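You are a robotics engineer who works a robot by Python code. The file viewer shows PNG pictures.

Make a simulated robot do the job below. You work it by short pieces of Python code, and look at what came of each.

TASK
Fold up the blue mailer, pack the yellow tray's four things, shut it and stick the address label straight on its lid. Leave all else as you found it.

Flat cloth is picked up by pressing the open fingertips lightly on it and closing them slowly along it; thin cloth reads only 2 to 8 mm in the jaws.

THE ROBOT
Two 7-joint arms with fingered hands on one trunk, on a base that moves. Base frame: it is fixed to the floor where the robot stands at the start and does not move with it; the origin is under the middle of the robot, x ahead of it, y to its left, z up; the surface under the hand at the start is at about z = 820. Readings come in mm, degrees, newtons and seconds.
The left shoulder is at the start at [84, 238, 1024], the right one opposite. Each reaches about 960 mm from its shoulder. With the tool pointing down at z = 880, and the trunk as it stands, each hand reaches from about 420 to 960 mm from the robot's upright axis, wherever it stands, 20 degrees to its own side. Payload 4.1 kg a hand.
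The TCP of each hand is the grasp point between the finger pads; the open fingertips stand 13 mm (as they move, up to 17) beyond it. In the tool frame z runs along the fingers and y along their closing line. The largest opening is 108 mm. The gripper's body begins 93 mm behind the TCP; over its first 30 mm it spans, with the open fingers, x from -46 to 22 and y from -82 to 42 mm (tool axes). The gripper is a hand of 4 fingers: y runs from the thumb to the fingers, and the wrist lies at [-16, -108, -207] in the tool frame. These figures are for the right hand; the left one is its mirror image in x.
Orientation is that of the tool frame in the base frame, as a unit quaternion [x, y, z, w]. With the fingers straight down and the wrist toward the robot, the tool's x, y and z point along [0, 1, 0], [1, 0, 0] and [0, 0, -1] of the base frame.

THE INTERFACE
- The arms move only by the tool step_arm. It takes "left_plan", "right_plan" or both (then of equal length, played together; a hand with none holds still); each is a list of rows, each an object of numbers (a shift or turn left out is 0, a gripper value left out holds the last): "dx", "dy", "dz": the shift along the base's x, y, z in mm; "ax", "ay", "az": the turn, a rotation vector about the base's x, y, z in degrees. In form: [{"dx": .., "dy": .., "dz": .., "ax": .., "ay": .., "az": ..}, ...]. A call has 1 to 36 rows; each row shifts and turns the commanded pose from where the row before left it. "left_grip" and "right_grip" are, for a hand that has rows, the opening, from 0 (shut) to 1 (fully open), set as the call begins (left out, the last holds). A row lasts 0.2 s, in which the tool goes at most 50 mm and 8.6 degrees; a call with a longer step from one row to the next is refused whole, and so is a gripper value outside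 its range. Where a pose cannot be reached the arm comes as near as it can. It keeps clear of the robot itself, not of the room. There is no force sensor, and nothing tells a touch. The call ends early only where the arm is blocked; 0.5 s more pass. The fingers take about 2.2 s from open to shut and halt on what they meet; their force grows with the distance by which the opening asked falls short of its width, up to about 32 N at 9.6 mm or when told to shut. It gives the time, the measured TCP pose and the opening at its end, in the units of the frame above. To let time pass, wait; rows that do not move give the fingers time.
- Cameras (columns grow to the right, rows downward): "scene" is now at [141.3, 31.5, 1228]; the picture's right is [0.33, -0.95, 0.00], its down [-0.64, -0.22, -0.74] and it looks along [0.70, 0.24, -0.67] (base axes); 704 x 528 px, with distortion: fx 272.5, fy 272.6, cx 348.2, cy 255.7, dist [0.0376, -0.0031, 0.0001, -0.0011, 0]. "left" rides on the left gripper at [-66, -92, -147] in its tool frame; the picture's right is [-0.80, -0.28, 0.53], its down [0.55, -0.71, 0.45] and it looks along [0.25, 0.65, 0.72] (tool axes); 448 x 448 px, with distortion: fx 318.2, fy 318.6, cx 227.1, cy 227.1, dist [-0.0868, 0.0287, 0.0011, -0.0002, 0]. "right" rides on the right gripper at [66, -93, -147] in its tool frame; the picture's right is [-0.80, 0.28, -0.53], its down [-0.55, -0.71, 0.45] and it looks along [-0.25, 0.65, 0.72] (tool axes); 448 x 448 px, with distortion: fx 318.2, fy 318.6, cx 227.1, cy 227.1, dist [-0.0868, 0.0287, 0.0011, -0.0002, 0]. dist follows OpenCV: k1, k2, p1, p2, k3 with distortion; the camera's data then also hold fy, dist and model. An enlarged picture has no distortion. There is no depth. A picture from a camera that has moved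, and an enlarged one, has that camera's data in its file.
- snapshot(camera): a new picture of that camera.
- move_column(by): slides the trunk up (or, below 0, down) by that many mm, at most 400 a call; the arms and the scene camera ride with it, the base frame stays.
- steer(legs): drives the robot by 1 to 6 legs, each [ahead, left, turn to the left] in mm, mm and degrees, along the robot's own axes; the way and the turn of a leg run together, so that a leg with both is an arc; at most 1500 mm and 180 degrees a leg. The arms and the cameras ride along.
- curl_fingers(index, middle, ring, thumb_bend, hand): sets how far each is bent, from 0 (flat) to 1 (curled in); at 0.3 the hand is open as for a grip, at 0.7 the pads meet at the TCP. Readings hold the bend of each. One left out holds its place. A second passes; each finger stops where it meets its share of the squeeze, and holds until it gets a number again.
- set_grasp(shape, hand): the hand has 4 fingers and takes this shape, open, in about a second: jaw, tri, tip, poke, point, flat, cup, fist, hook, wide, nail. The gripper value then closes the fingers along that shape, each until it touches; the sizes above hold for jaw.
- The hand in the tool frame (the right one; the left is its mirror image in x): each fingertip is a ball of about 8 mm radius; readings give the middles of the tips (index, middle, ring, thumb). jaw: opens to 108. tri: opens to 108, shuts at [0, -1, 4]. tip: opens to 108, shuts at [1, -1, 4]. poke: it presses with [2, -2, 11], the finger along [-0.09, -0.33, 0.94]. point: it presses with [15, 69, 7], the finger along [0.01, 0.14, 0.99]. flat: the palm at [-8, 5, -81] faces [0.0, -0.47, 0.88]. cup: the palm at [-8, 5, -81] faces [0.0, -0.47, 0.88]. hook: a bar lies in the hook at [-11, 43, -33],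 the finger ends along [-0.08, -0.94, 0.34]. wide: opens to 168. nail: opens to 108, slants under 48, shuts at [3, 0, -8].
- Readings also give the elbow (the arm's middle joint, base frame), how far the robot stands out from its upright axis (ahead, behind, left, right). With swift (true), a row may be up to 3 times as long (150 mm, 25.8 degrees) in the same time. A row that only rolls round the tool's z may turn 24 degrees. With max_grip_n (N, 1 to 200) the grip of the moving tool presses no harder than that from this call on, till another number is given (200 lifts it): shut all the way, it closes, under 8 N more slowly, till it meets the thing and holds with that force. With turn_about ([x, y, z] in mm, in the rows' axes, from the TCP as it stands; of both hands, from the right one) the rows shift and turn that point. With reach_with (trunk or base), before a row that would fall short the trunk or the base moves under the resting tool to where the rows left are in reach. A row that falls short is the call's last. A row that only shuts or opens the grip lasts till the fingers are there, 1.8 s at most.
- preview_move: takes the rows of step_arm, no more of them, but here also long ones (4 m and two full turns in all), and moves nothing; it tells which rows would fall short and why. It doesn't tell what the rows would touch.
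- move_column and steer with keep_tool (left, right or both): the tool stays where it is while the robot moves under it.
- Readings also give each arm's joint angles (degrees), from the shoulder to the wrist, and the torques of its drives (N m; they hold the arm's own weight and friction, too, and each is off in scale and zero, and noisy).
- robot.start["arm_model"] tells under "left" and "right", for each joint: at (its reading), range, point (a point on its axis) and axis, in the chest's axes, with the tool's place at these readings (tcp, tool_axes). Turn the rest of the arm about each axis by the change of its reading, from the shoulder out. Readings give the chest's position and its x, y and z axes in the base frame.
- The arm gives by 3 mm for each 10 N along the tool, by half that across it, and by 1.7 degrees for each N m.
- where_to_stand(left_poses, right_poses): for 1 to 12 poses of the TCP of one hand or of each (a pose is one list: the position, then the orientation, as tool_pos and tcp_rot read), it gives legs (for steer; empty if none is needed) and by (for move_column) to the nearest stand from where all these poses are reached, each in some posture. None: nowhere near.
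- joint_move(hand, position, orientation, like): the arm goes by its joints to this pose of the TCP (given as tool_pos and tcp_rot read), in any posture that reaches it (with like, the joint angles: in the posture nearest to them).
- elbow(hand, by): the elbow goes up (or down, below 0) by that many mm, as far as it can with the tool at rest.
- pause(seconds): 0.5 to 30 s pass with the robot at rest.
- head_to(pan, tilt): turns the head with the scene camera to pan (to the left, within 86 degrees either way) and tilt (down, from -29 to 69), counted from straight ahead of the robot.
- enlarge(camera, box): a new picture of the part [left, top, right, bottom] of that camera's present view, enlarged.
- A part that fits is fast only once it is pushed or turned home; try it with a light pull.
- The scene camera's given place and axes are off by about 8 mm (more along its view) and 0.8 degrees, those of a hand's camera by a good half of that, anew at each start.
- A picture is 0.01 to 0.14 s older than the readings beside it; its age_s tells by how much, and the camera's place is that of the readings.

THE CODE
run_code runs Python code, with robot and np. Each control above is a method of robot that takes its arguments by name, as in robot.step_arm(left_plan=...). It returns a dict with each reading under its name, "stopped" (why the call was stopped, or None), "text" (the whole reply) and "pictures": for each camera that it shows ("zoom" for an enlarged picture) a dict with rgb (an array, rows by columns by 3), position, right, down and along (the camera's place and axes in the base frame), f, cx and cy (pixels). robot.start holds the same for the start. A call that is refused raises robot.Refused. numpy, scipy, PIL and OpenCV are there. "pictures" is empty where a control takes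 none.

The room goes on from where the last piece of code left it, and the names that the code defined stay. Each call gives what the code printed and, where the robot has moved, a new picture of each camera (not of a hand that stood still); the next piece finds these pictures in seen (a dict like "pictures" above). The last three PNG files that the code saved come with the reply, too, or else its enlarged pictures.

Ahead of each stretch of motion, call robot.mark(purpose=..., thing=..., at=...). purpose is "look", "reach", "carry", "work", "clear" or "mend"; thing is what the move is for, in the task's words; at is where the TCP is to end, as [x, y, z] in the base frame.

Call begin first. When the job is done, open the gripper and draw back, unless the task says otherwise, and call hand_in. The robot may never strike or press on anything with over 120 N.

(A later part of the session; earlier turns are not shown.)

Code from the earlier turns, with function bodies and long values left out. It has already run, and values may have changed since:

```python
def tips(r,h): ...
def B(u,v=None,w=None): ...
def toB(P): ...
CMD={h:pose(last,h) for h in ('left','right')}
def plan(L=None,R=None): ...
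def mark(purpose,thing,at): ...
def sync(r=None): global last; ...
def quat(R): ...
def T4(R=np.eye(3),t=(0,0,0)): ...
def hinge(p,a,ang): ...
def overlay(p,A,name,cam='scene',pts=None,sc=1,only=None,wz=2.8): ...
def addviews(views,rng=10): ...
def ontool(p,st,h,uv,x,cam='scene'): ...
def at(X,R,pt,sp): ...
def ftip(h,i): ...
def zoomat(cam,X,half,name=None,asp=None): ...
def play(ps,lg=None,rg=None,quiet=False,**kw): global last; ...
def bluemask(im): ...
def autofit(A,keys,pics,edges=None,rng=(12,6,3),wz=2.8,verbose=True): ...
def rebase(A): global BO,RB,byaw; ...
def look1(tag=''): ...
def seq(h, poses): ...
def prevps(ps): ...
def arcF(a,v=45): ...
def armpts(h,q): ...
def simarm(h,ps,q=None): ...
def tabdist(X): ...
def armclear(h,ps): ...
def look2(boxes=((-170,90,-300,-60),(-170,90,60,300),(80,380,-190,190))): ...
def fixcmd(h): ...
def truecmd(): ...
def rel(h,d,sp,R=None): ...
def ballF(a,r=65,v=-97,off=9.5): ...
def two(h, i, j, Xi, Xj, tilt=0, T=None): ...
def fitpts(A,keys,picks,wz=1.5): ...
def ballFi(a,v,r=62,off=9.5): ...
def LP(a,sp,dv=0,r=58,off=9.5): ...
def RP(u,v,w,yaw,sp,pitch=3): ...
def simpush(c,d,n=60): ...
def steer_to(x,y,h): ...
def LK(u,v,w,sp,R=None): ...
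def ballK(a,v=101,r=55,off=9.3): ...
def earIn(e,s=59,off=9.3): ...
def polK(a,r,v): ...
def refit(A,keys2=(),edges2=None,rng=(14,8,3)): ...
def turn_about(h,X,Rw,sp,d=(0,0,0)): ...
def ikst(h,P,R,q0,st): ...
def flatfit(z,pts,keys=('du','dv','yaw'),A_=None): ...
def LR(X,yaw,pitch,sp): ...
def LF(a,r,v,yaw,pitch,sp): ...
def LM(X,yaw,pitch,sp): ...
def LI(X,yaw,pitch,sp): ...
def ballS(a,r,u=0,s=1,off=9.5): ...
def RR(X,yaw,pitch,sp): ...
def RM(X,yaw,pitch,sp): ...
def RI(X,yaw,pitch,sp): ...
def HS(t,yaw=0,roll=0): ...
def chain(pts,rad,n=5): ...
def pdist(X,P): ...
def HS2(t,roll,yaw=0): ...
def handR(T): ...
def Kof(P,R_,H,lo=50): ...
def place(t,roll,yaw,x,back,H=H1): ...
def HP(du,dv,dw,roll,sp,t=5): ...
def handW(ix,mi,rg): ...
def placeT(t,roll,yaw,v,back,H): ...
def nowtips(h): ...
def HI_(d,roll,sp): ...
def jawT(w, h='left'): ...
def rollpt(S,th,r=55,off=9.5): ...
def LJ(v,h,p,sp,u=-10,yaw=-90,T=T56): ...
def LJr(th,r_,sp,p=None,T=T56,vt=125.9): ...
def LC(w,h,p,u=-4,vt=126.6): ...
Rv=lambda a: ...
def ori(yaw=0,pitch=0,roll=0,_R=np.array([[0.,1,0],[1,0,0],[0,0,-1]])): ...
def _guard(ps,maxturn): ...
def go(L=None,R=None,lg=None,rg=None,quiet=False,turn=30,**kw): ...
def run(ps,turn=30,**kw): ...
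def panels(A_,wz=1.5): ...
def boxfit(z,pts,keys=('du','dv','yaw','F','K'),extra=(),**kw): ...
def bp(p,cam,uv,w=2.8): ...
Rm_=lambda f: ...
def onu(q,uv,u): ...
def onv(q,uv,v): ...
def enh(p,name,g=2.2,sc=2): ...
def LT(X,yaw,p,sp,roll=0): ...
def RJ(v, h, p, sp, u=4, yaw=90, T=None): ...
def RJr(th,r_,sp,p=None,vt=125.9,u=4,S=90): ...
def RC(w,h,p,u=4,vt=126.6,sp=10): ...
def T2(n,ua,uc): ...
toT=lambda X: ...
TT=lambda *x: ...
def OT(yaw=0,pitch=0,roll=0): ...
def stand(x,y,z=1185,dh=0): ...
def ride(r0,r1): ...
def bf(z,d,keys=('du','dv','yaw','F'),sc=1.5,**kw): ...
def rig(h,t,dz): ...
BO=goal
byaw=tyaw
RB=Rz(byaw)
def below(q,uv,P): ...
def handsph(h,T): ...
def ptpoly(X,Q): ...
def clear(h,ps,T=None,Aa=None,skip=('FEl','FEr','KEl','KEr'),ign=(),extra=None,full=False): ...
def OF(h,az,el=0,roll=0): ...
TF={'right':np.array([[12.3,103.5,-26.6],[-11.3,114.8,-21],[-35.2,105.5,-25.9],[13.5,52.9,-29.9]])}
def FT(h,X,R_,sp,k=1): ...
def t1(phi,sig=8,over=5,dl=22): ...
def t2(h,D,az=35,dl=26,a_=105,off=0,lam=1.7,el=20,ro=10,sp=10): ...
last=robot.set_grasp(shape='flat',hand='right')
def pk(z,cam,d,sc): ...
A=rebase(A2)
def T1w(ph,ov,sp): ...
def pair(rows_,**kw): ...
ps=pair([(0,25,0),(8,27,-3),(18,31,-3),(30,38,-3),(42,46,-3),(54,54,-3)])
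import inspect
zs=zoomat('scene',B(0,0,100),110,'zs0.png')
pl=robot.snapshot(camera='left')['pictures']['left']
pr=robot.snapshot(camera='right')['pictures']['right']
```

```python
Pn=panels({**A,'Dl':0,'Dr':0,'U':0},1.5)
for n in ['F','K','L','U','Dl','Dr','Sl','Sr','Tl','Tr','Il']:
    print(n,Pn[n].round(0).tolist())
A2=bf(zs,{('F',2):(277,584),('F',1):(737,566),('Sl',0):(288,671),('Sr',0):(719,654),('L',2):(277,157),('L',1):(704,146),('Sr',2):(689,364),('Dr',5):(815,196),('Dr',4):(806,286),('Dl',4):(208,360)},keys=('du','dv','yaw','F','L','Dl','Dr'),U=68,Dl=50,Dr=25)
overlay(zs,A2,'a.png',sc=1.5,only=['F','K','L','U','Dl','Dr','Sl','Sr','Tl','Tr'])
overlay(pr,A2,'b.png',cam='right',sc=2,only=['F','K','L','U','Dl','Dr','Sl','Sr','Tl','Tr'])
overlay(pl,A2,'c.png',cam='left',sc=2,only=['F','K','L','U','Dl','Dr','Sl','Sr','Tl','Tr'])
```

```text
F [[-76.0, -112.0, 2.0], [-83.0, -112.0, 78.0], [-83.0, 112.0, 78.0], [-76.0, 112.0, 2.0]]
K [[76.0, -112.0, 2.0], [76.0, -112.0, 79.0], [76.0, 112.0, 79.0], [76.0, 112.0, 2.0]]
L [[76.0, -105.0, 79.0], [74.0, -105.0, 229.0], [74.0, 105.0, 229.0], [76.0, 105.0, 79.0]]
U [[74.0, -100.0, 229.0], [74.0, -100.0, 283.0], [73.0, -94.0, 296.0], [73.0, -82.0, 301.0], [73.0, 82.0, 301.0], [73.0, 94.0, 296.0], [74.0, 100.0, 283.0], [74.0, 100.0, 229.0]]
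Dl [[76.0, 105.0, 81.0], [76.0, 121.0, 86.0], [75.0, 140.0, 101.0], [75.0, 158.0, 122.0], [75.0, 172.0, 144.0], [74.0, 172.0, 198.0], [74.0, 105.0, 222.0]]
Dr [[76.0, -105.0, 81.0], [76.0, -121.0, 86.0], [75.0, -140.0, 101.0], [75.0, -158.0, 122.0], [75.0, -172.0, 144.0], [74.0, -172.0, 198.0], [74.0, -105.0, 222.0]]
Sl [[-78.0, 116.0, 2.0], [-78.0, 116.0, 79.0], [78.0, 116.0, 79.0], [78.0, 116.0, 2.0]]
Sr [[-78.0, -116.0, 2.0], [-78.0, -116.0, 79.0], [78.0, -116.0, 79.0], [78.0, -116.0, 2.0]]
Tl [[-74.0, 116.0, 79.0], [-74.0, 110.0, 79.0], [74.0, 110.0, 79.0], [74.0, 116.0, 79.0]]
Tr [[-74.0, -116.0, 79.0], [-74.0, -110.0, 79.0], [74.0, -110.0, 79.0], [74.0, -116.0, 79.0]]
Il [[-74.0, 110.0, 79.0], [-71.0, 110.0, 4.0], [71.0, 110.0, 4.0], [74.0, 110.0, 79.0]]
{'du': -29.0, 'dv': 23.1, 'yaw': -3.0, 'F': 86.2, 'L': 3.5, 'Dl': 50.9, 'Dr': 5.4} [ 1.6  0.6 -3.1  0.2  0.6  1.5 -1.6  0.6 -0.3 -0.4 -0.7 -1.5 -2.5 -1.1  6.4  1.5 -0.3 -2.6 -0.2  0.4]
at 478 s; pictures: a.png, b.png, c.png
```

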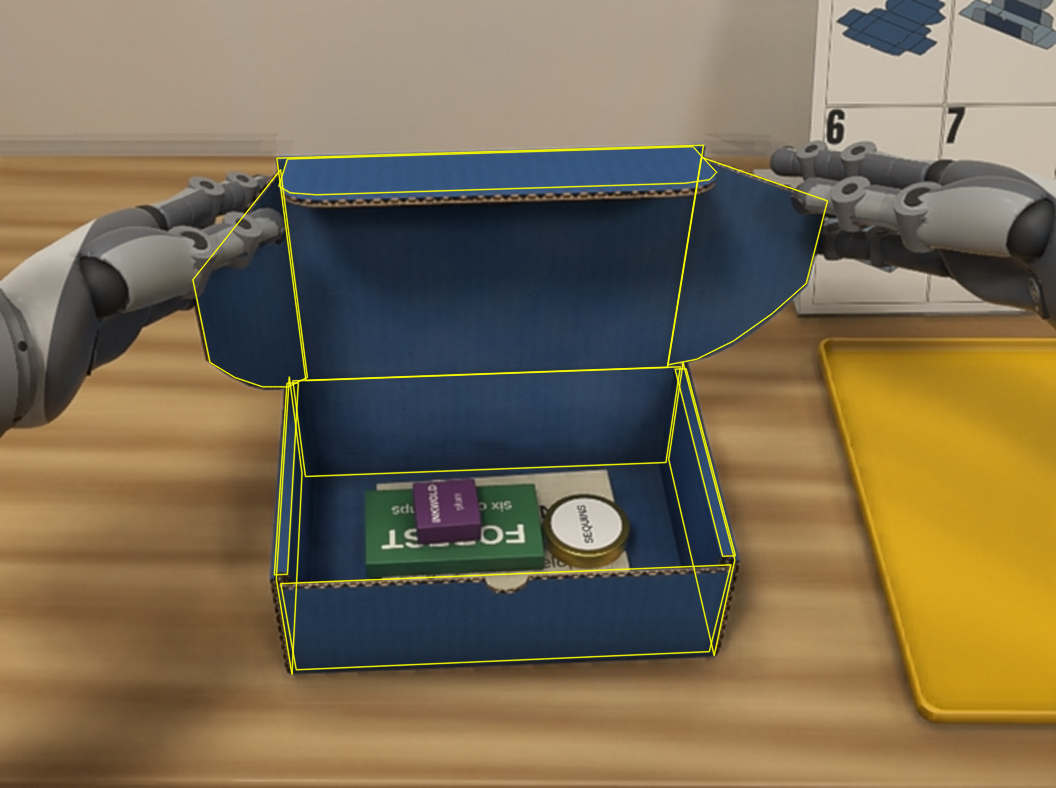

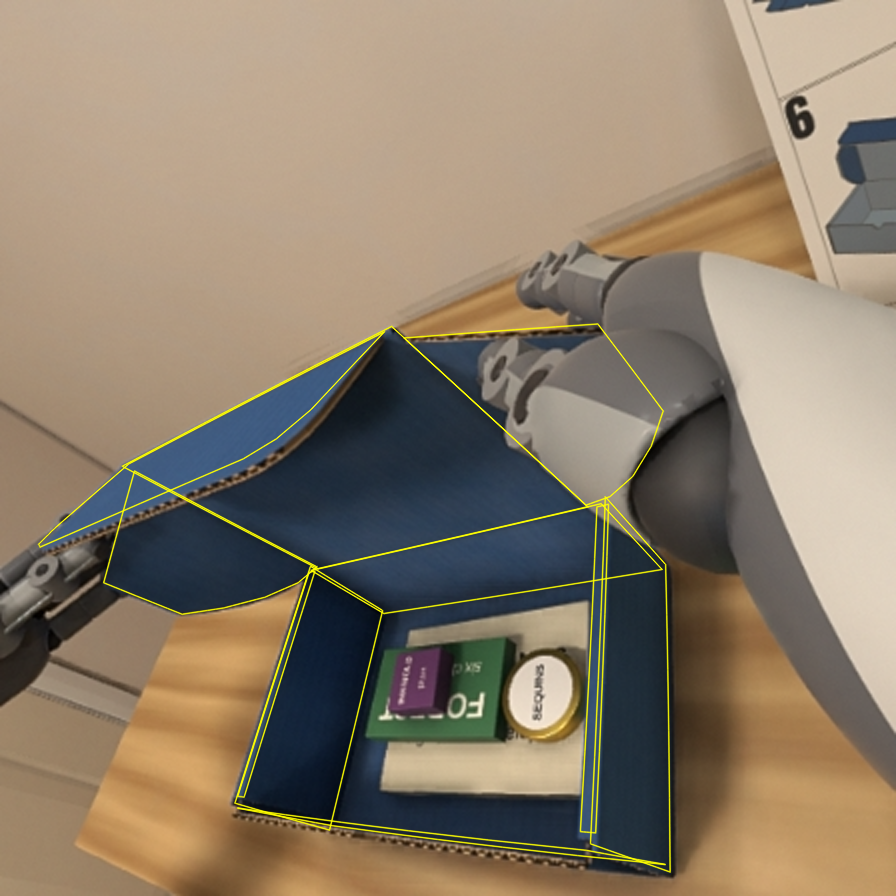

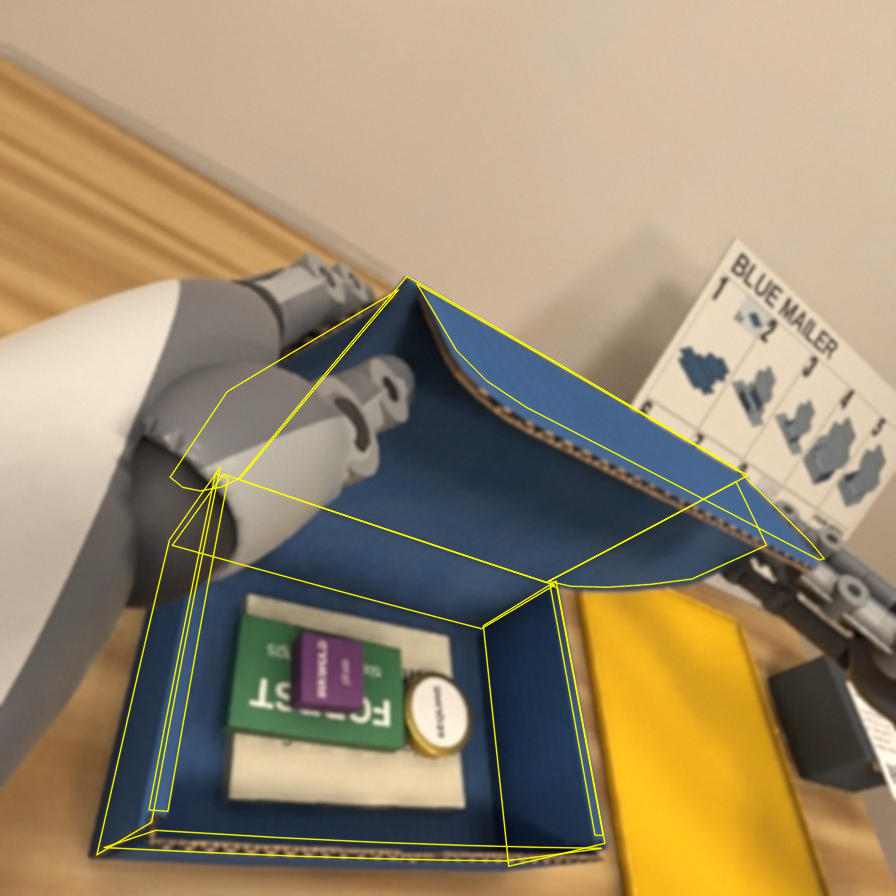

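```python
A2=fitpts(A2,['du','dv','yaw','F','L','Dl','Dr','U'],pk(zs,'scene',{('F',2):(279,584),('F',1):(733,566),('Sl',0):(288,671),('Sr',0):(719,654),('L',2):(277,157),('L',1):(704,146),('Sr',2):(689,364),('Dr',4):(806,286),('Dl',4):(208,360),('U',3):(690,194),('U',4):(308,204)},1.5)+pk(pr,'right',{('Dl',4):(183,612),('Dl',5):(106,585),('L',1):(392,328),('L',2):(124,465)},2)+pk(pl,'left',{('Dr',4):(692,578),('L',2):(408,278),('L',1):(746,476)},2))
oldB=(BO.copy(),RB.copy(),byaw)
A=rebase(A2)
print(toT(BO),byaw)
for h in ['left','right']:
    P,R_=CMD[h] if isinstance(CMD[h],tuple) else (CMD[h][0],CMD[h][1])
    print(h,toB(P+np.array(TF[h])@R_.T).round(1))
    print(' meas',toB(tips(h)).round(1) if 0 else '', last[h+'_fingertips'], TF[h])
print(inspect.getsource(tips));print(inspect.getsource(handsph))
```

```text
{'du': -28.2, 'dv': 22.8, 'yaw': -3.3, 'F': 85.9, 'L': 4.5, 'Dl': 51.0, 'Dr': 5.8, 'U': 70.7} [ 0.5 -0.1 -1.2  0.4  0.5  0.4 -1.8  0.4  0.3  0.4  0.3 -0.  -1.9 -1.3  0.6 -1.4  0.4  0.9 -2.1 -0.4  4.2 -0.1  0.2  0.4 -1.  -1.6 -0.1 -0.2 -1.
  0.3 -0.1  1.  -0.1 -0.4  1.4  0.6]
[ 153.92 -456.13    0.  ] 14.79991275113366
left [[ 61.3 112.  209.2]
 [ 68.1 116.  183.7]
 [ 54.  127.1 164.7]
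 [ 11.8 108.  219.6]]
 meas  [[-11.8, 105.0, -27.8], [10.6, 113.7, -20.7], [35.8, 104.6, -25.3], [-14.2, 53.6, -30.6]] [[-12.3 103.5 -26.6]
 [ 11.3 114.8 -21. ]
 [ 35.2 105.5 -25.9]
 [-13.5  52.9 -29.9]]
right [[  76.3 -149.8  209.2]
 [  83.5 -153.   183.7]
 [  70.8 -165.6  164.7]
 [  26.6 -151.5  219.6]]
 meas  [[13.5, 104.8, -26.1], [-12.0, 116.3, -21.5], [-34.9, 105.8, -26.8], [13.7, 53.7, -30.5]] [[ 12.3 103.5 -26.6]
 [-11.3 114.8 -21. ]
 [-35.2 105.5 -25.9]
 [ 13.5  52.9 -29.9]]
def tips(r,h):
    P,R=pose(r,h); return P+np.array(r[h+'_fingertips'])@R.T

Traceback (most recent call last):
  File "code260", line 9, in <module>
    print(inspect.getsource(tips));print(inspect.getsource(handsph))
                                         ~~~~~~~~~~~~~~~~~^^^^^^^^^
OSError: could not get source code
at 478 s; pictures: none, as the robot has not moved
```

```python
import math,time
def psim(path,x0,k=0.3,mul=0.5,mut=1.0,Ft=1.2,fl=0.0,kc=1.2,qmax0=(68,0),nsub=60,log=False):
    # path: list of {'left':[(tipxy,dirxy),...],'right':[...]} in a fixed plane frame; x0=(u,v,yaw,Dl,Dr)
    bu,bv,yaw=x0[0],x0[1],math.radians(x0[2]);D={'left':math.radians(x0[3]),'right':math.radians(x0[4])}
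    qm={'left':math.radians(qmax0[0]),'right':math.radians(qmax0[1])};HU=70.
    cor=[(-60,-95),(-60,95),(60,-95),(60,95)];tb=[[0,0] for c in cor];br={};out=[];dfl={'left':0,'right':0}
    for a,b in zip(path[:-1],path[1:]):
        pa={h:np.array(a[h]) for h in a};pb={h:np.array(b[h]) for h in b}
        n=max(10,int(max(np.abs(pb[h][:,0]-pa[h][:,0]).max() for h in pa)*nsub))
        dF={h:((pb[h]-pa[h])/n) for h in pa};dx=(0,0,0);dD={'left':0,'right':0}
        for i in range(n):
            c,s=math.cos(yaw),math.sin(yaw);Fu=Fv=Tz=0;Q={'left':0,'right':0};Fh={}
            for j,(cu,cv) in enumerate(cor):
                ru,rv=c*cu-s*cv,s*cu+c*cv;t=tb[j];t[0]-=0.8*(dx[0]-dx[2]*rv);t[1]-=0.8*(dx[1]+dx[2]*ru)
                m=math.hypot(*t)
                if m>Ft/4: t[0]*=Ft/4/m;t[1]*=Ft/4/m
                Fu+=t[0];Fv+=t[1];Tz+=ru*t[1]-rv*t[0]
            for h,sg in (('left',1),('right',-1)):
                hu,hv=c*HU-s*sg*105,s*HU+c*sg*105;Hu,Hv=bu+hu,bv+hv
                eu0,ev0=-math.sin(D[h]),sg*math.cos(D[h]);eu,ev=c*eu0-s*ev0,s*eu0+c*ev0
                nu,nv=sg*ev,-sg*eu  # outward normal of the flap
                cur=(pa[h]+dF[h]*(i+1)).tolist();fh=[0,0]
                for j,((tu,tv),(fu,fv)) in enumerate(cur):
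                    mu_,mv_=sg*fv,-sg*fu # palm normal
                    du_,dv_=dF[h][j][0]
                    cs=[]
                    sa=(tu-Hu)*eu+(tv-Hv)*ev;dn=(tu-Hu)*nu+(tv-Hv)*nv
                    if 0<sa<67.5 and -5<dn<9.4: cs.append(('t',sa,9.4-dn,-nu,-nv,mut))
                    for nm,sa in (('e',67.5),('h',0.)):
                        pu,pv=Hu+sa*eu-tu,Hv+sa*ev-tv;al=pu*fu+pv*fv;dn=pu*mu_+pv*mv_
                        if -90<al<=0 and -5<dn<9.4: cs.append((nm,sa,9.4-dn,mu_,mv_,mul))
                        elif 0<al<9.4 and math.hypot(pu,pv)<9.4: m=math.hypot(pu,pv);cs.append((nm,sa,9.4-m,pu/m,pv/m,mut))
                    act=set()
                    for nm,sa,pen,cu,cv,mu in cs:
                        N=kc*pen;ru,rv=hu+sa*eu,hv+sa*ev
                        vu=dx[0]-dx[2]*rv-dD[h]*sa*nu-du_;vv=dx[1]+dx[2]*ru-dD[h]*sa*nv-dv_
                        key=(h,j,nm);t=br.get(key,0)-kc*(-vu*cv+vv*cu);t=max(-mu*N,min(mu*N,t));br[key]=t;act.add(nm)
                        gu,gv=N*cu-t*cv,N*cv+t*cu;Fu+=gu;Fv+=gv;Tz+=ru*gv-rv*gu;Q[h]+=-sa*(gu*nu+gv*nv);fh[0]+=gu;fh[1]+=gv
                    for nm in 'teh':
                        if nm not in act: br[(h,j,nm)]=0
                qm[h]=max(qm[h],D[h]);rest=max(0,0.667*(qm[h]-0.541))
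                dfl[h]=max(-fl*1000,min(fl*1000,dfl[h]-8000*dD[h]));Q[h]+=dfl[h]-1000*k*(D[h]-rest);Fh[h]=fh
            dx=(Fu/12,Fv/12,Tz/(12*15000));bu+=dx[0];bv+=dx[1];yaw+=dx[2]
            for h in D: dD[h]=Q[h]/(10*4500+8000);D[h]+=dD[h]
        out.append([bu,bv,math.degrees(yaw),math.degrees(D['left']),math.degrees(D['right']),*Fh['left'],*Fh['right']])
    return np.array(out)
def planar(h,P,R_,fr=None):
    f_=toB if fr is None else fr
    X=f_(P+np.array(TF[h])[1:3]@R_.T);d=f_(P+R_@np.array([0,.7705,.6374]))-f_(P);d=d[:2]/np.linalg.norm(d[:2])
    return [(x[:2]+[ (x[2]-184)*0.07,0],d) for x in X]
newB=(BO.copy(),RB.copy(),byaw)
BO,RB,byaw=oldB
pp=pair([(0,25,8),(0,25,-3),(18,32,-3),(36,42,-3),(54,54,-3)])
path0=[{h:[(a-[5,0],b) for a,b in planar(h,*pp[h][i])] for h in pp} for i in range(5)]
print(toB(pp['left'][-1][0]),toB(CMD['left'][0]),toB(pp['right'][-1][0]),toB(CMD['right'][0]))
BO,RB,byaw=newB
t=time.time()
for k_,mul,Ft,fl in [(0.23,0.5,1.2,0),(0.23,1,1.2,0),(0.23,0.3,1.2,0),(0.5,0.5,1.2,0),(0.5,1,1.2,0),(0.5,0.3,1.2,0),(0.23,0.5,1.2,0.08),(0.23,1,1.2,0.08),(1,0.7,1.2,0)]:
    o=psim(path0,(0,0,0,25,0),k=k_,mul=mul,Ft=Ft,fl=fl);print(k_,mul,Ft,fl,o[-1].round(1))
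print(time.time()-t)
```

```text
[-64.18 102.31 205.23] [-64.18 102.31 205.23] [ -64.18 -102.31  205.23] [ -64.18 -102.31  205.23]
0.23 0.5 1.2 0 [-10.6   8.6  -0.7  57.   43.   -0.8  -3.4  -0.4   2.9]
0.23 1 1.2 0 [-2.7  3.8 -0.6 57.6 50.2 -0.8 -3.1  0.   3.2]
0.23 0.3 1.2 0 [-26.1  14.1  -1.2  53.4  30.5  -0.6  -1.8  -0.8   2.3]
0.5 0.5 1.2 0 [-49.8  22.6   3.4  42.5  13.5  -0.4  -2.7  -1.2   3.2]
0.5 1 1.2 0 [-4.8 11.  -2.9 63.5 40.4 -1.1 -8.2  0.9  7.9]
0.5 0.3 1.2 0 [-59.5  21.6   4.6  34.9   9.1  -0.5  -1.5  -1.    2. ]
0.23 0.5 1.2 0.08 [-64.6  24.    3.2  35.2   0.5  -0.3  -2.3  -1.2   2.8]
0.23 1 1.2 0.08 [-6.4 19.4 -5.6 72.7 30.6 -1.2 -7.4  1.2  7.3]
1 0.7 1.2 0 [-19.2  16.6  -2.6  58.5  26.9  -1.  -15.1  -0.   14.7]
3.975562810897827
at 478 s; pictures: none, as the robot has not moved
```

```python
rng=np.random.default_rng(0);res=[];t=time.time()
obs=np.array([-31,22.8,-3.3,51,5.8])
while time.time()-t<50:
    p=dict(k=float(np.exp(rng.uniform(np.log(0.1),np.log(1.5)))),mul=rng.uniform(0.3,1.2),Ft=rng.uniform(0.7,1.8),fl=rng.choice([0,1,1])*rng.uniform(0,0.2),kc=rng.uniform(0.7,2.),mut=rng.uniform(0.8,1.3))
    o=psim(path0,(0,0,0,25,0),nsub=25,**p)[-1];e=np.linalg.norm((o[:5]-obs)/[8,3,2.5,5,5]);res.append((e,p,o))
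res.sort(key=lambda r:r[0]);print(len(res))
for e,p,o in res[:14]: print(round(e,1),{a:round(float(b),2) for a,b in p.items()},o.round(1))
```

```text
411
1.8 {'k': 0.7, 'mul': 0.67, 'Ft': 1.75, 'fl': 0.12, 'kc': 1.08, 'mut': 1.29} [-34.3  23.4  -1.9  54.3  13.2  -0.3 -12.1  -1.5  12.6]
1.9 {'k': 0.24, 'mul': 0.61, 'Ft': 1.68, 'fl': 0.11, 'kc': 0.84, 'mut': 0.93} [-35.4  25.7  -2.9  57.4   9.7  -0.9  -8.8  -0.8   9.2]
2.0 {'k': 0.77, 'mul': 0.7, 'Ft': 1.35, 'fl': 0.15, 'kc': 1.06, 'mut': 0.9} [-44.   25.8  -1.6  50.7   5.4  -0.   -9.7  -2.   10.6]
2.2 {'k': 0.96, 'mul': 0.69, 'Ft': 1.31, 'fl': 0.09, 'kc': 0.87, 'mut': 1.3} [-29.2  20.4  -2.7  54.4  15.5  -0.2 -14.6  -1.   15.3]
2.2 {'k': 0.93, 'mul': 0.69, 'Ft': 1.63, 'fl': 0.19, 'kc': 0.85, 'mut': 1.18} [-45.9  24.3  -2.1  47.6   2.   -0.1 -11.6  -2.4  12.6]
2.4 {'k': 0.54, 'mul': 0.67, 'Ft': 1.38, 'fl': 0.12, 'kc': 1.65, 'mut': 1.06} [-43.1  27.   -0.8  52.9   8.4  -0.1  -7.3  -1.8   8.2]
2.5 {'k': 0.1, 'mul': 0.63, 'Ft': 1.07, 'fl': 0.08, 'kc': 1.83, 'mut': 1.02} [-35.4  25.9  -4.3  60.6  11.4  -1.2  -7.1  -0.3   6.5]
2.6 {'k': 0.52, 'mul': 0.64, 'Ft': 1.32, 'fl': 0.09, 'kc': 1.8, 'mut': 0.84} [-42.2  25.4   0.4  51.3  12.5  -0.2  -6.2  -1.7   7.1]
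2.7 {'k': 0.12, 'mul': 0.52, 'Ft': 1.72, 'fl': 0.11, 'kc': 1.62, 'mut': 1.29} [-42.8  28.6  -1.3  55.4   7.5  -0.5  -3.9  -1.3   5.1]
2.7 {'k': 1.31, 'mul': 0.71, 'Ft': 1.53, 'fl': 0.11, 'kc': 1.72, 'mut': 1.01} [-28.6  21.3  -2.2  56.2  17.9  -0.5 -22.3  -0.6  22.6]
2.9 {'k': 0.12, 'mul': 0.52, 'Ft': 1.33, 'fl': 0.08, 'kc': 1.99, 'mut': 1.26} [-37.1  25.1   0.1  54.5  16.6  -0.6  -4.4  -0.8   5.1]
2.9 {'k': 0.85, 'mul': 0.64, 'Ft': 1.72, 'fl': 0.08, 'kc': 1.98, 'mut': 1.13} [-43.4  24.2   1.1  48.8  13.3  -0.3  -8.1  -2.2   9. ]
3.0 {'k': 0.78, 'mul': 0.61, 'Ft': 1.34, 'fl': 0.0, 'kc': 0.81, 'mut': 1.03} [-32.4  20.8  -0.2  51.6  19.2  -0.4  -7.2  -1.5   7.9]
3.1 {'k': 0.1, 'mul': 0.59, 'Ft': 1.79, 'fl': 0.17, 'kc': 0.93, 'mut': 1.09} [-46.9  28.8  -2.3  53.6   1.   -0.3  -4.4  -1.7   5.9]
at 478 s; pictures: none, as the robot has not moved
```

```python
ens=[p for e,p,o in res[:14]]
print(last['chest'] if 'chest' in last else [k for k in last.keys()])
for az,el in [(25,20),(18,20),(12,20),(12,10),(12,30),(5,20)]:
    R_=OF('left',az,el,10);p=FT('left',(62,115,184),R_,10)
    ps=plan([p],None)
    print(az,el,toB(p[0]+R_@np.array([16,-108,-207])).round(0))
    try: prevps(ps)
    except Exception as e: print(e)
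```

```text
['stopped', 'text', 'clock', 'left_tool_pos', 'left_tcp_rot', 'left_gripper_width', 'left_shape', 'left_bend', 'left_fingertips', 'left_joint angles', 'left_joint torques', 'left_elbow', 'right_tool_pos', 'right_tcp_rot', 'right_gripper_width', 'right_shape', 'right_bend', 'right_fingertips', 'right_joint angles', 'right_joint torques', 'right_elbow', "left joints allow a turn about the tool's z of", "right joints allow a turn about the tool's z of", 'trunk travel left (down, up)', 'robot x, y, heading', 'stands out', 'chest position', 'chest axes', 'head pan, tilt', 'pictures']
25 20 [-186.  233.  279.]
18 20 [-198.  202.  279.]
12 20 [-206.  174.  279.]
12 10 [-218.  177.  230.]
12 30 [-186.  170.  325.]
5 20 [-211.  141.  279.]
at 478 s; pictures: scene
```

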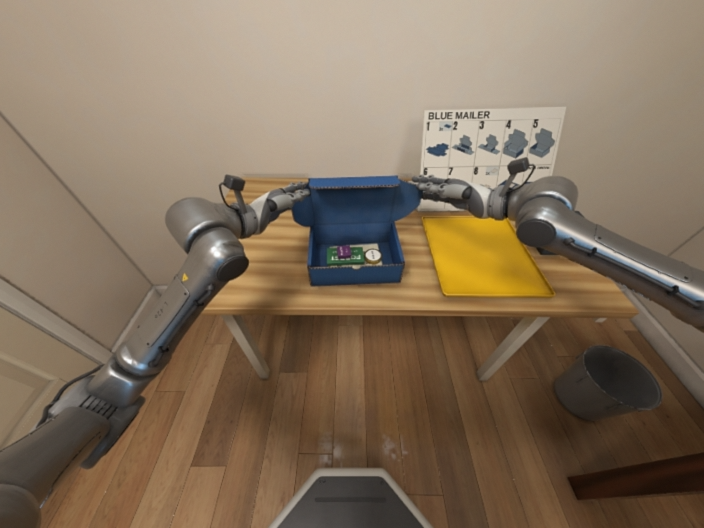

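```python
print(last['chest position'],last['left_joint angles'],last['right_joint angles'])
for az,el in [(25,20),(18,20),(12,20),(12,10),(5,20)]:
    R_=OF('left',az,el,10);p=FT('left',(62,115,184),R_,10)
    ps=plan([p],None)
    print(az,el,prevps(ps)[:300].replace('\n',' | '))
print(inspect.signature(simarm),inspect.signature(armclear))
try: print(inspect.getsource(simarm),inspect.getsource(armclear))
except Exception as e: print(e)
```

```text
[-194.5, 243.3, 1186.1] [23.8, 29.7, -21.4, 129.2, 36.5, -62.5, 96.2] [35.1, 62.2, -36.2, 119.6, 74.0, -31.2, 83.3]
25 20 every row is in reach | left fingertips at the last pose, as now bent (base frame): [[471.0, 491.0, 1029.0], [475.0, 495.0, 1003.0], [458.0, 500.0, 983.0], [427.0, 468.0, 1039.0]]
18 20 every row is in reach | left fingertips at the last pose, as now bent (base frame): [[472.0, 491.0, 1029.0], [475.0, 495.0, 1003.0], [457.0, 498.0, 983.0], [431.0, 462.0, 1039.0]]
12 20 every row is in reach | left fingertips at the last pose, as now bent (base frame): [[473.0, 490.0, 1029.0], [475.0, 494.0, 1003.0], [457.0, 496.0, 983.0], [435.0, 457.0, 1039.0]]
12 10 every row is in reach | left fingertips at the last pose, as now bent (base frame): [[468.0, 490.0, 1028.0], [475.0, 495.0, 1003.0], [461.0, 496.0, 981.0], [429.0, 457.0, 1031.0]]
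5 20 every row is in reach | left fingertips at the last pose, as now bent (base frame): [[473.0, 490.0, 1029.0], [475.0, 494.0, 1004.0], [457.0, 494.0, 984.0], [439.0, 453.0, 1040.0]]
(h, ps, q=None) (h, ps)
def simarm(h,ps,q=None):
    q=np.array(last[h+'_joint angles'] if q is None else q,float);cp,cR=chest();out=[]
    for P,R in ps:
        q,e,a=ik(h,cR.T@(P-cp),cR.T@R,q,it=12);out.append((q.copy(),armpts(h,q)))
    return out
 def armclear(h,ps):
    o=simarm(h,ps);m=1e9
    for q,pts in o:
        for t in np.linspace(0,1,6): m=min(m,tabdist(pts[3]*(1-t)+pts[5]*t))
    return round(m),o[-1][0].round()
at 478 s; pictures: scene
```

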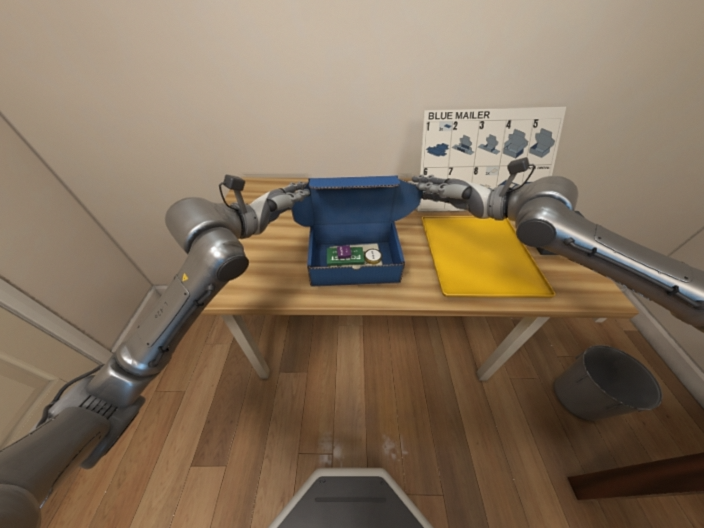

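```python
def mkpath(Ls,Rs): return [{'left':[(a+[2.5,0],b) for a,b in planar('left',*l[:2])],'right':[(a+[2.5,0],b) for a,b in planar('right',*r[:2])]} for l,r in zip(Ls,Rs)]
def sh(p,du=0,dv=0,dw=0): return (p[0]+RB@np.array([du,dv,dw],float),p[1])+tuple(p[2:])
def evalp(Ls,Rs,idx=None,n=10):
    path=mkpath([CMD['left']]*2+Ls,[CMD['right']]*2+Rs);O_=[]
    for p in ens[:n]: O_.append(psim(path,(0,0,0,51,5.8),nsub=25,qmax0=(68,6),**p))
    O_=np.array(O_)[:,1:]
    for i in (idx or range(len(Ls))): print(i,'med',np.median(O_[:,i],0).round(0),'min',O_[:,i,:5].min(0).round(0),'max',O_[:,i,:5].max(0).round(0))
    print('Nmax',np.abs(O_[:,:,6]).max(1).round(0));return O_
lam=5.1
tl=lambda D,off=-3,**k:t2('left',D,lam=lam,off=off,**k)
tr=lambda D,off=-3,**k:t2('right',D,lam=lam,off=off,**k)
for h,f,D in (('left',tl,51),('right',tr,6)):
    p=f(D);print(h,toB(p[0]+p[1]@TF[h][1]).round(1),toB(CMD[h][0]+CMD[h][1]@TF[h][1]).round(1))
print('Path1')
Ls=[tl(42,2,dl=36),tl(55,dl=38),tl(70,dl=38),tl(85,dl=38),tl(95,dl=38)]+[tl(95,dl=38)]*6
Rs=[CMD['right']]*5+[sh(tr(15),0,8),sh(tr(30),0,10),sh(tr(45),0,8),sh(tr(60,dl=30),0,5),sh(tr(78,dl=35),0,3),sh(tr(95,dl=38),0,0)]
o=evalp(Ls,Rs)
print('Path2')
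l0=FT('left',(56,116,184),OF('left',15,20,10),10)
Ls=[l0]*7
Rs=[CMD['right']]+[sh(tr(15),0,8),sh(tr(30),0,10),sh(tr(45),0,8),sh(tr(60,dl=30),0,5),sh(tr(78,dl=35),0,3),sh(tr(95,dl=38),0,0)]
o=evalp(Ls,Rs)
```

```text
left [ 40.5 137.5 181.1] [ 68.1 116.  183.7]
right [  85.7 -162.1  185.2] [  83.5 -153.   183.7]
Path1
0 med [-12.   5.   2.  36.   7.   0.   0.  -1.   1.] min [-18.   3.   1.  29.   5.] max [-6.  5.  4. 56.  9.]
1 med [-18.  -1.   5.  40.   8.  -0.  -5.  -1.   5.] min [-26.  -4.   1.  32.   6.] max [-7.  4.  7. 56.  9.]
2 med [-24.  -3.   7.  40.   8.  -0.  -6.  -2.   5.] min [-31.  -6.   1.  32.   6.] max [-10.   0.   9.  57.  10.]
3 med [-29.  -7.   9.  40.   8.  -0.  -5.  -1.   4.] min [-36.  -9.  -0.  32.   6.] max [-13.  -4.  11.  59.  10.]
4 med [-33.  -8.  10.  40.   8.  -0.  -4.  -1.   3.] min [-39. -11.  -1.  32.   6.] max [-15.  -7.  12.  60.  10.]
5 med [-40.  -6.  10.  39.   8.  -0.  -2.  -2.   3.] min [-47. -11.  -2.  31.   6.] max [-16.  -4.  12.  60.  18.]
6 med [-55.   5.   9.  39.   8.  -0.  -2.  -1.   3.] min [-60. -11.  -2.  29.   6.] max [-18.   6.  10.  59.  34.]
7 med [-63.  16.   7.  36.   8.  -0.  -0.  -1.   2.] min [-69. -11.  -3.  29.   6.] max [-20.  18.   8.  59.  46.]
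8 med [-71.  26.   7.  36.   8.  -0.  -5.  -1.   6.] min [-75.  -8.  -3.  29.   6.] max [-22.  26.   8.  61.  54.]
9 med [-78.  32.   9.  36.   8.  -0.  -5.  -1.   6.] min [-80.  -1.  -4.  29.   6.] max [-22.  32.  10.  76.  57.]
10 med [-83.  36.  11.  36.   8.  -0.  -4.  -1.   5.] min [-84.   3.  -5.  29.   6.] max [-20.  36.  12.  90.  59.]
Nmax [ 6. 17.  6.  5.  7.  6. 17.  5. 17.  6.]
Path2
0 med [-10.  -1.   3.  68.  10.   1. -11.  -2.  10.] min [-12.  -4.   2.  63.   7.] max [-8.  1.  4. 72. 12.]
1 med [-11.  -1.   3.  68.  18.   1. -11.  -2.  11.] min [-13.  -3.   2.  64.  13.] max [-8.  1.  4. 72. 20.]
2 med [-11.   0.   3.  69.  34.   1. -12.  -1.  13.] min [-13.  -1.   2.  66.  27.] max [-9.  1.  4. 72. 36.]
3 med [-11.  -0.   3.  69.  48.   1. -10.  -1.  10.] min [-13.  -1.   1.  67.  42.] max [-10.   1.   4.  72.  50.]
4 med [-11.   0.   3.  69.  59.   1. -12.  -1.  13.] min [-13.  -0.   1.  67.  54.] max [-10.   1.   4.  72.  61.]
5 med [-10.   2.   3.  70.  67.   1. -15.  -0.  17.] min [-13.   1.   2.  68.  63.] max [-9.  2.  5. 73. 71.]
6 med [ -8.   2.   4.  71.  73.   1. -18.  -0.  18.] min [-11.   1.   2.  68.  69.] max [-7.  3.  5. 73. 83.]
Nmax [18. 10. 20. 21. 23. 18.  9. 17. 10. 30.]
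at 478 s; pictures: none, as the robot has not moved
```

```python
def hp(h,u,v,az,w=184,el=20,ro=10,sp=10): return FT(h,(u,v*(1 if h=='left' else -1),w),OF(h,az,el,ro),sp)
def tipB(h,p): return toB(p[0]+p[1]@TF[h][1]).round(1)
Ls=[hp('left',67,116,28),hp('left',66,115,21),hp('left',65,114,14)]+[hp('left',65,114,14)]*4
Rs=[CMD['right'],CMD['right'],CMD['right'],sh(tr(16,az=32),0,8),sh(tr(32,az=27),0,7),sh(tr(50,az=22),0,4),sh(tr(68,az=18),0,2)]
print([tipB('right',p) for p in Rs])
o=evalp(Ls,Rs)
AA=[{**A,'Dl':d1,'Dr':d2} for d1,d2 in [(57,6),(64,7),(71,9),(71,18),(71,33),(71,50),(71,68)]]
print(clear('left',Ls,Aa=AA,ign=[('f0','Dl'),('f1','Dl'),('f2','Dl')]));print(clear('right',Rs,Aa=AA,ign=[('f0','Dr'),('f1','Dr'),('f2','Dr')]))
print(handsph('left',last['left_fingertips'])[1])
print(prevps({'left':[p[:2] for p in Ls],'right':[p[:2] for p in Rs]})[:200])
```

```text
[array([  83.5, -153. ,  183.7]), array([  83.5, -153. ,  183.7]), array([  83.5, -153. ,  183.7]), array([  74.7, -153.2,  184.2]), array([  58.2, -148.8,  182.7]), array([  42.8, -140.2,  181.3]), array([  32.2, -126. ,  180.4])]
0 med [ -5.   2.   1.  57.   9.   1. -10.  -2.  10.] min [-6. -0.  0. 53.  7.] max [-4.  4.  1. 60. 10.]
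1 med [ -5.   1.   1.  65.   9.   1. -12.  -2.  11.] min [-6. -1.  1. 59.  7.] max [-4.  3.  2. 68. 10.]
2 med [ -5.   0.   1.  72.  10.   2. -14.  -2.  13.] min [-7. -2.  0. 66.  7.] max [-3.  1.  2. 75. 12.]
3 med [ -5.   1.   1.  72.  19.   1. -13.  -1.  13.] min [-8. -2.  0. 67. 15.] max [-3.  2.  2. 75. 21.]
4 med [ -5.   1.   1.  72.  34.   1. -12.  -1.  11.] min [-8. -1. -1. 68. 28.] max [-4.  2.  2. 75. 36.]
5 med [ -6.   0.   0.  72.  50.   1. -10.  -1.  10.] min [-10.  -0.  -1.  69.  44.] max [-5.  1.  1. 75. 51.]
6 med [ -7.   1.  -0.  72.  66.   0. -10.  -1.  10.] min [-10.   1.  -1.  70.  63.] max [-6.  1.  1. 75. 67.]
Nmax [14.  9. 15. 15. 17. 14.  7. 13.  7. 21.]
[(-4, 'rg2', 'Dl'), (-5, 'rg2', 'Dl'), (-6, 'rg2', 'Dl'), (-6, 'rg2', 'Dl'), (-6, 'rg2', 'Dl'), (-6, 'rg2', 'Dl'), (-6, 'rg2', 'Dl')]
[(-7, 'md3', 'Dr'), (-6, 'md3', 'Dr'), (-4, 'md3', 'Dr'), (-4, 'md3', 'Dr'), (-5, 'md3', 'Dr'), (-4, 'md3', 'Dr'), (-7, 'ix5', 'Dr')]
['ix0', 'ix1', 'ix2', 'ix3', 'ix4', 'ix5', 'md0', 'md1', 'md2', 'md3', 'md4', 'md5', 'rg0', 'rg1', 'rg2', 'rg3', 'rg4', 'rg5', 'th0', 'th1', 'th2', 'th3', 'th4', 'th5', 'palm', 'palm', 'palm', 'palm', 'palm', 'palm', 'palm', 'palm', 'palm', 'cuff', 'cuff', 'wrist', 'cam']
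every row is in reach
left fingertips at the last pose, as now bent (base frame): [[475.0, 490.0, 1029.0], [478.0, 494.0, 1003.0], [460.0, 496.0, 983.0], [436.0, 459.0, 1039.0]]
right fingertips at th
at 478 s; pictures: scene
```

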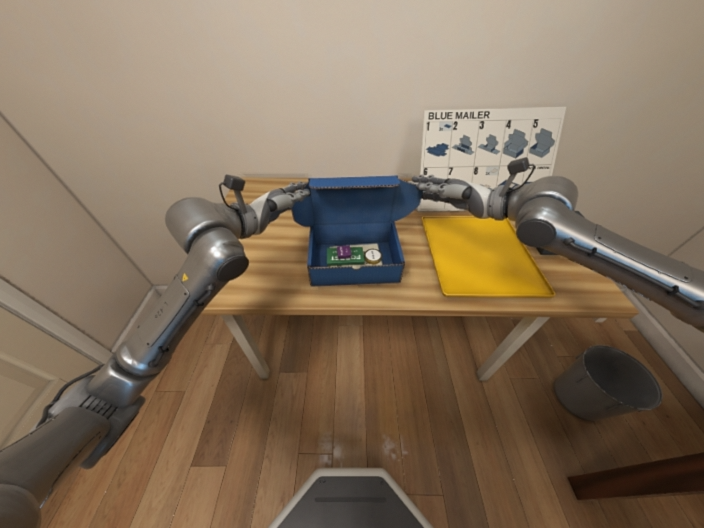

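```python
IGl=[(a,'Dl') for a in ('ix','md','rg')];IGr=[(a,'Dr') for a in ('ix','md','rg')]
print(clear('left',Ls,Aa=AA,ign=IGl+[('md','L'),('ix','L'),('rg','L')]));print(clear('right',Rs,Aa=AA,ign=IGr))
print(armclear('left',[p[:2] for p in Ls]),armclear('right',[p[:2] for p in Rs]))
```

```text
[(11, 'th5', 'U'), (10, 'th4', 'U'), (8, 'th4', 'U'), (8, 'th4', 'U'), (8, 'th4', 'U'), (8, 'th4', 'U'), (8, 'th4', 'U')]
[(26, 'th5', 'Dr'), (25, 'th5', 'Dr'), (24, 'th5', 'Dr'), (26, 'th5', 'Dr'), (30, 'th5', 'Dr'), (30, 'ix5', 'L'), (26, 'th5', 'U')]
(216, array([ 23.,  13., -26., 128.,   6., -74., 104.])) (238, array([ 23.,  35., -30., 134.,  22., -61., 112.]))
at 478 s; pictures: none, as the robot has not moved
```

```python
mark('work','dust flaps of the blue mailer',Rs[4][0])
run({'left':[p[:2] for p in Ls[:5]],'right':[p[:2] for p in Rs[:5]]})
def look3(X=None,half=110,g=1.3):
    global zs,pl,pr
    zs=zoomat('scene',B(0,0,100) if X is None else X,half,'zs0.png');enh(zs,'a.png',g,1.5)
    pl=robot.snapshot(camera='left')['pictures']['left'];pr=robot.snapshot(camera='right')['pictures']['right']
    enh(pl,'b.png',1.2,2);enh(pr,'c.png',1.2,2)
look3()
for h in ('left','right'): print(h,toB(tips(last,h)).round(1).tolist(),tipB(h,CMD[h]))
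```

```text
t 479.4 stopped None
  left B [-25.1  44.7 205.8] err [1.6 0.5 0.2] [-0.1  0.2  0.7] flat 0.1 q [24, 16, -29, 128, 5, -74, 109]
     tips [[62.2, 114.0, 210.7], [65.6, 116.1, 183.9], [47.6, 119.2, 165.2], [15.4, 91.0, 220.7]]
  right B [ -45.1 -103.8  203.8] err [ 1.7 -2.5 -0.5] [-0.5  0.4 -0.8] flat 0.0 q [27, 53, -32, 128, 40, -44, 109]
     tips [[54.4, -147.7, 208.2], [59.0, -153.2, 181.3], [45.9, -165.7, 162.7], [4.7, -140.0, 218.3]]
  elbows [-377.  345.   41.] [-430. -491.  171.]
left [[62.2, 114.0, 210.7], [65.6, 116.1, 183.9], [47.6, 119.2, 165.2], [15.4, 91.0, 220.7]] [ 65. 114. 184.]
right [[54.4, -147.7, 208.2], [59.0, -153.2, 181.3], [45.9, -165.7, 162.7], [4.7, -140.0, 218.3]] [  58.2 -148.8  182.7]
at 479 s; pictures: scene, right, left, a.png, b.png, c.png
```

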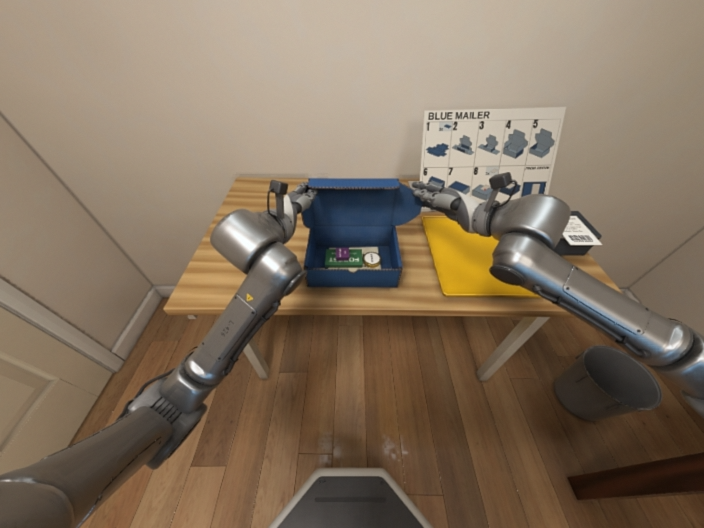

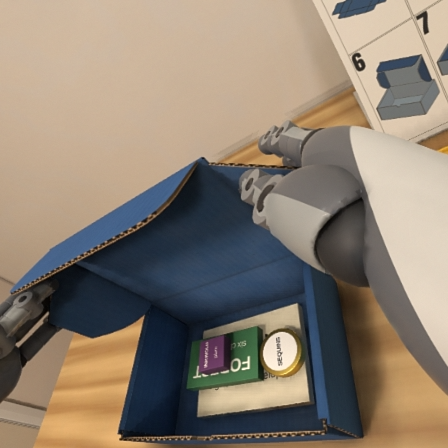

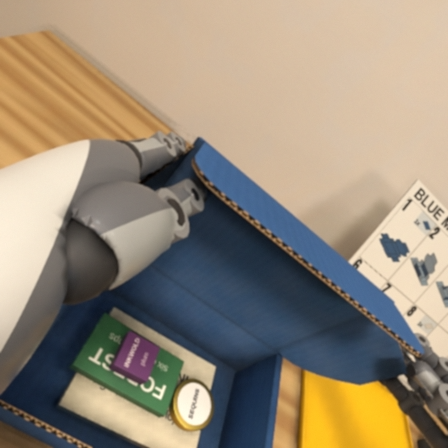

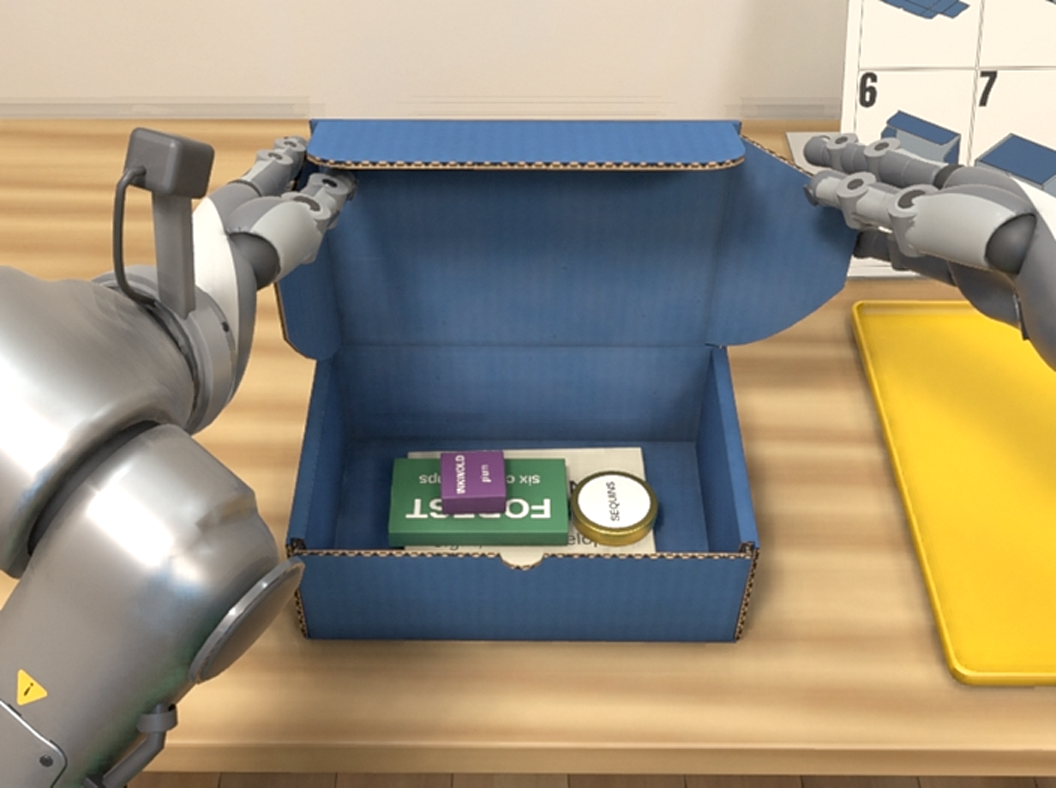

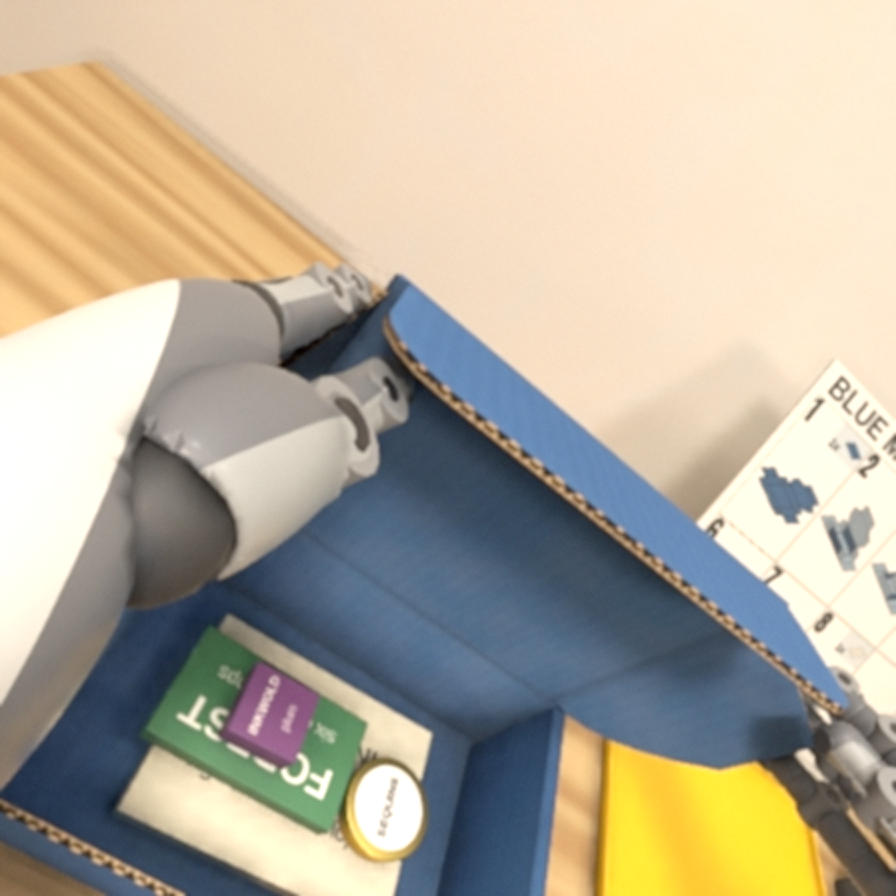

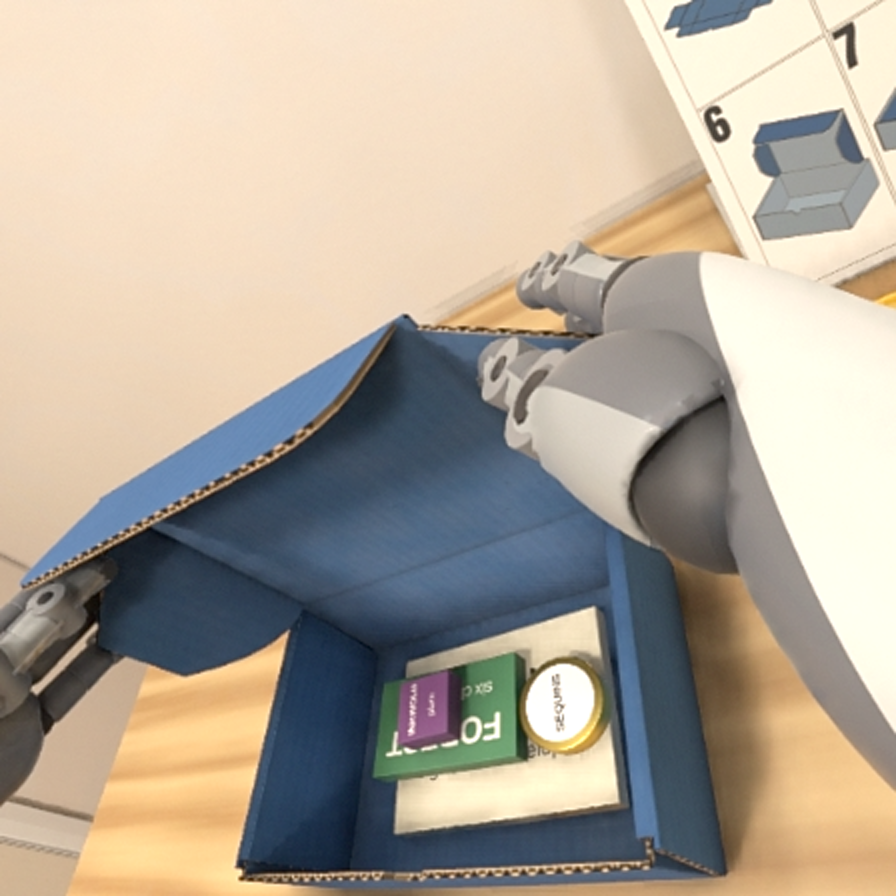

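```python
A2=fitpts(A,['du','dv','yaw','F','L','Dl','Dr','U'],pk(zs,'scene',{('F',2):(292,552),('F',1):(756,556),('Sl',0):(304,638),('Sr',0):(740,641),('L',2):(311,120),('L',1):(740,121),('Sr',2):(726,346),('Dr',4):(844,284),('Dl',4):(287,342),('U',3):(720,166),('U',4):(336,165)},1.5)+pk(pr,'right',{('Dl',4):(188,674),('L',1):(406,315),('L',2):(101,497)},2)+pk(pl,'left',{('Dr',4):(724,768),('Dr',5):(810,744),('L',2):(402,276),('L',1):(788,606)},2))
ON=['F','K','L','U','Dl','Dr','Sl','Sr','Tl','Tr']
overlay(zs,A2,'a.png',sc=1.5,only=ON)
```

```text
{'du': -9.6, 'dv': 3.9, 'yaw': -3.5, 'F': 85.0, 'L': 3.7, 'Dl': 76.8, 'Dr': 21.7, 'U': 69.6} [ 1.5  0.4 -2.4  0.2  1.2  0.1 -1.4  0.5  0.   0.8  0.9  1.3 -1.1 -1.8 -0.   3.4 -0.3 -0.4 -3.1 -0.   2.1 -0.4  0.5  0.7  0.4 -0.6  0.3  1.5 -1.4
 -1.4  5.7 -0.8  0.5 -1.1  2.2 -1.5]
at 479 s; pictures: a.png
```

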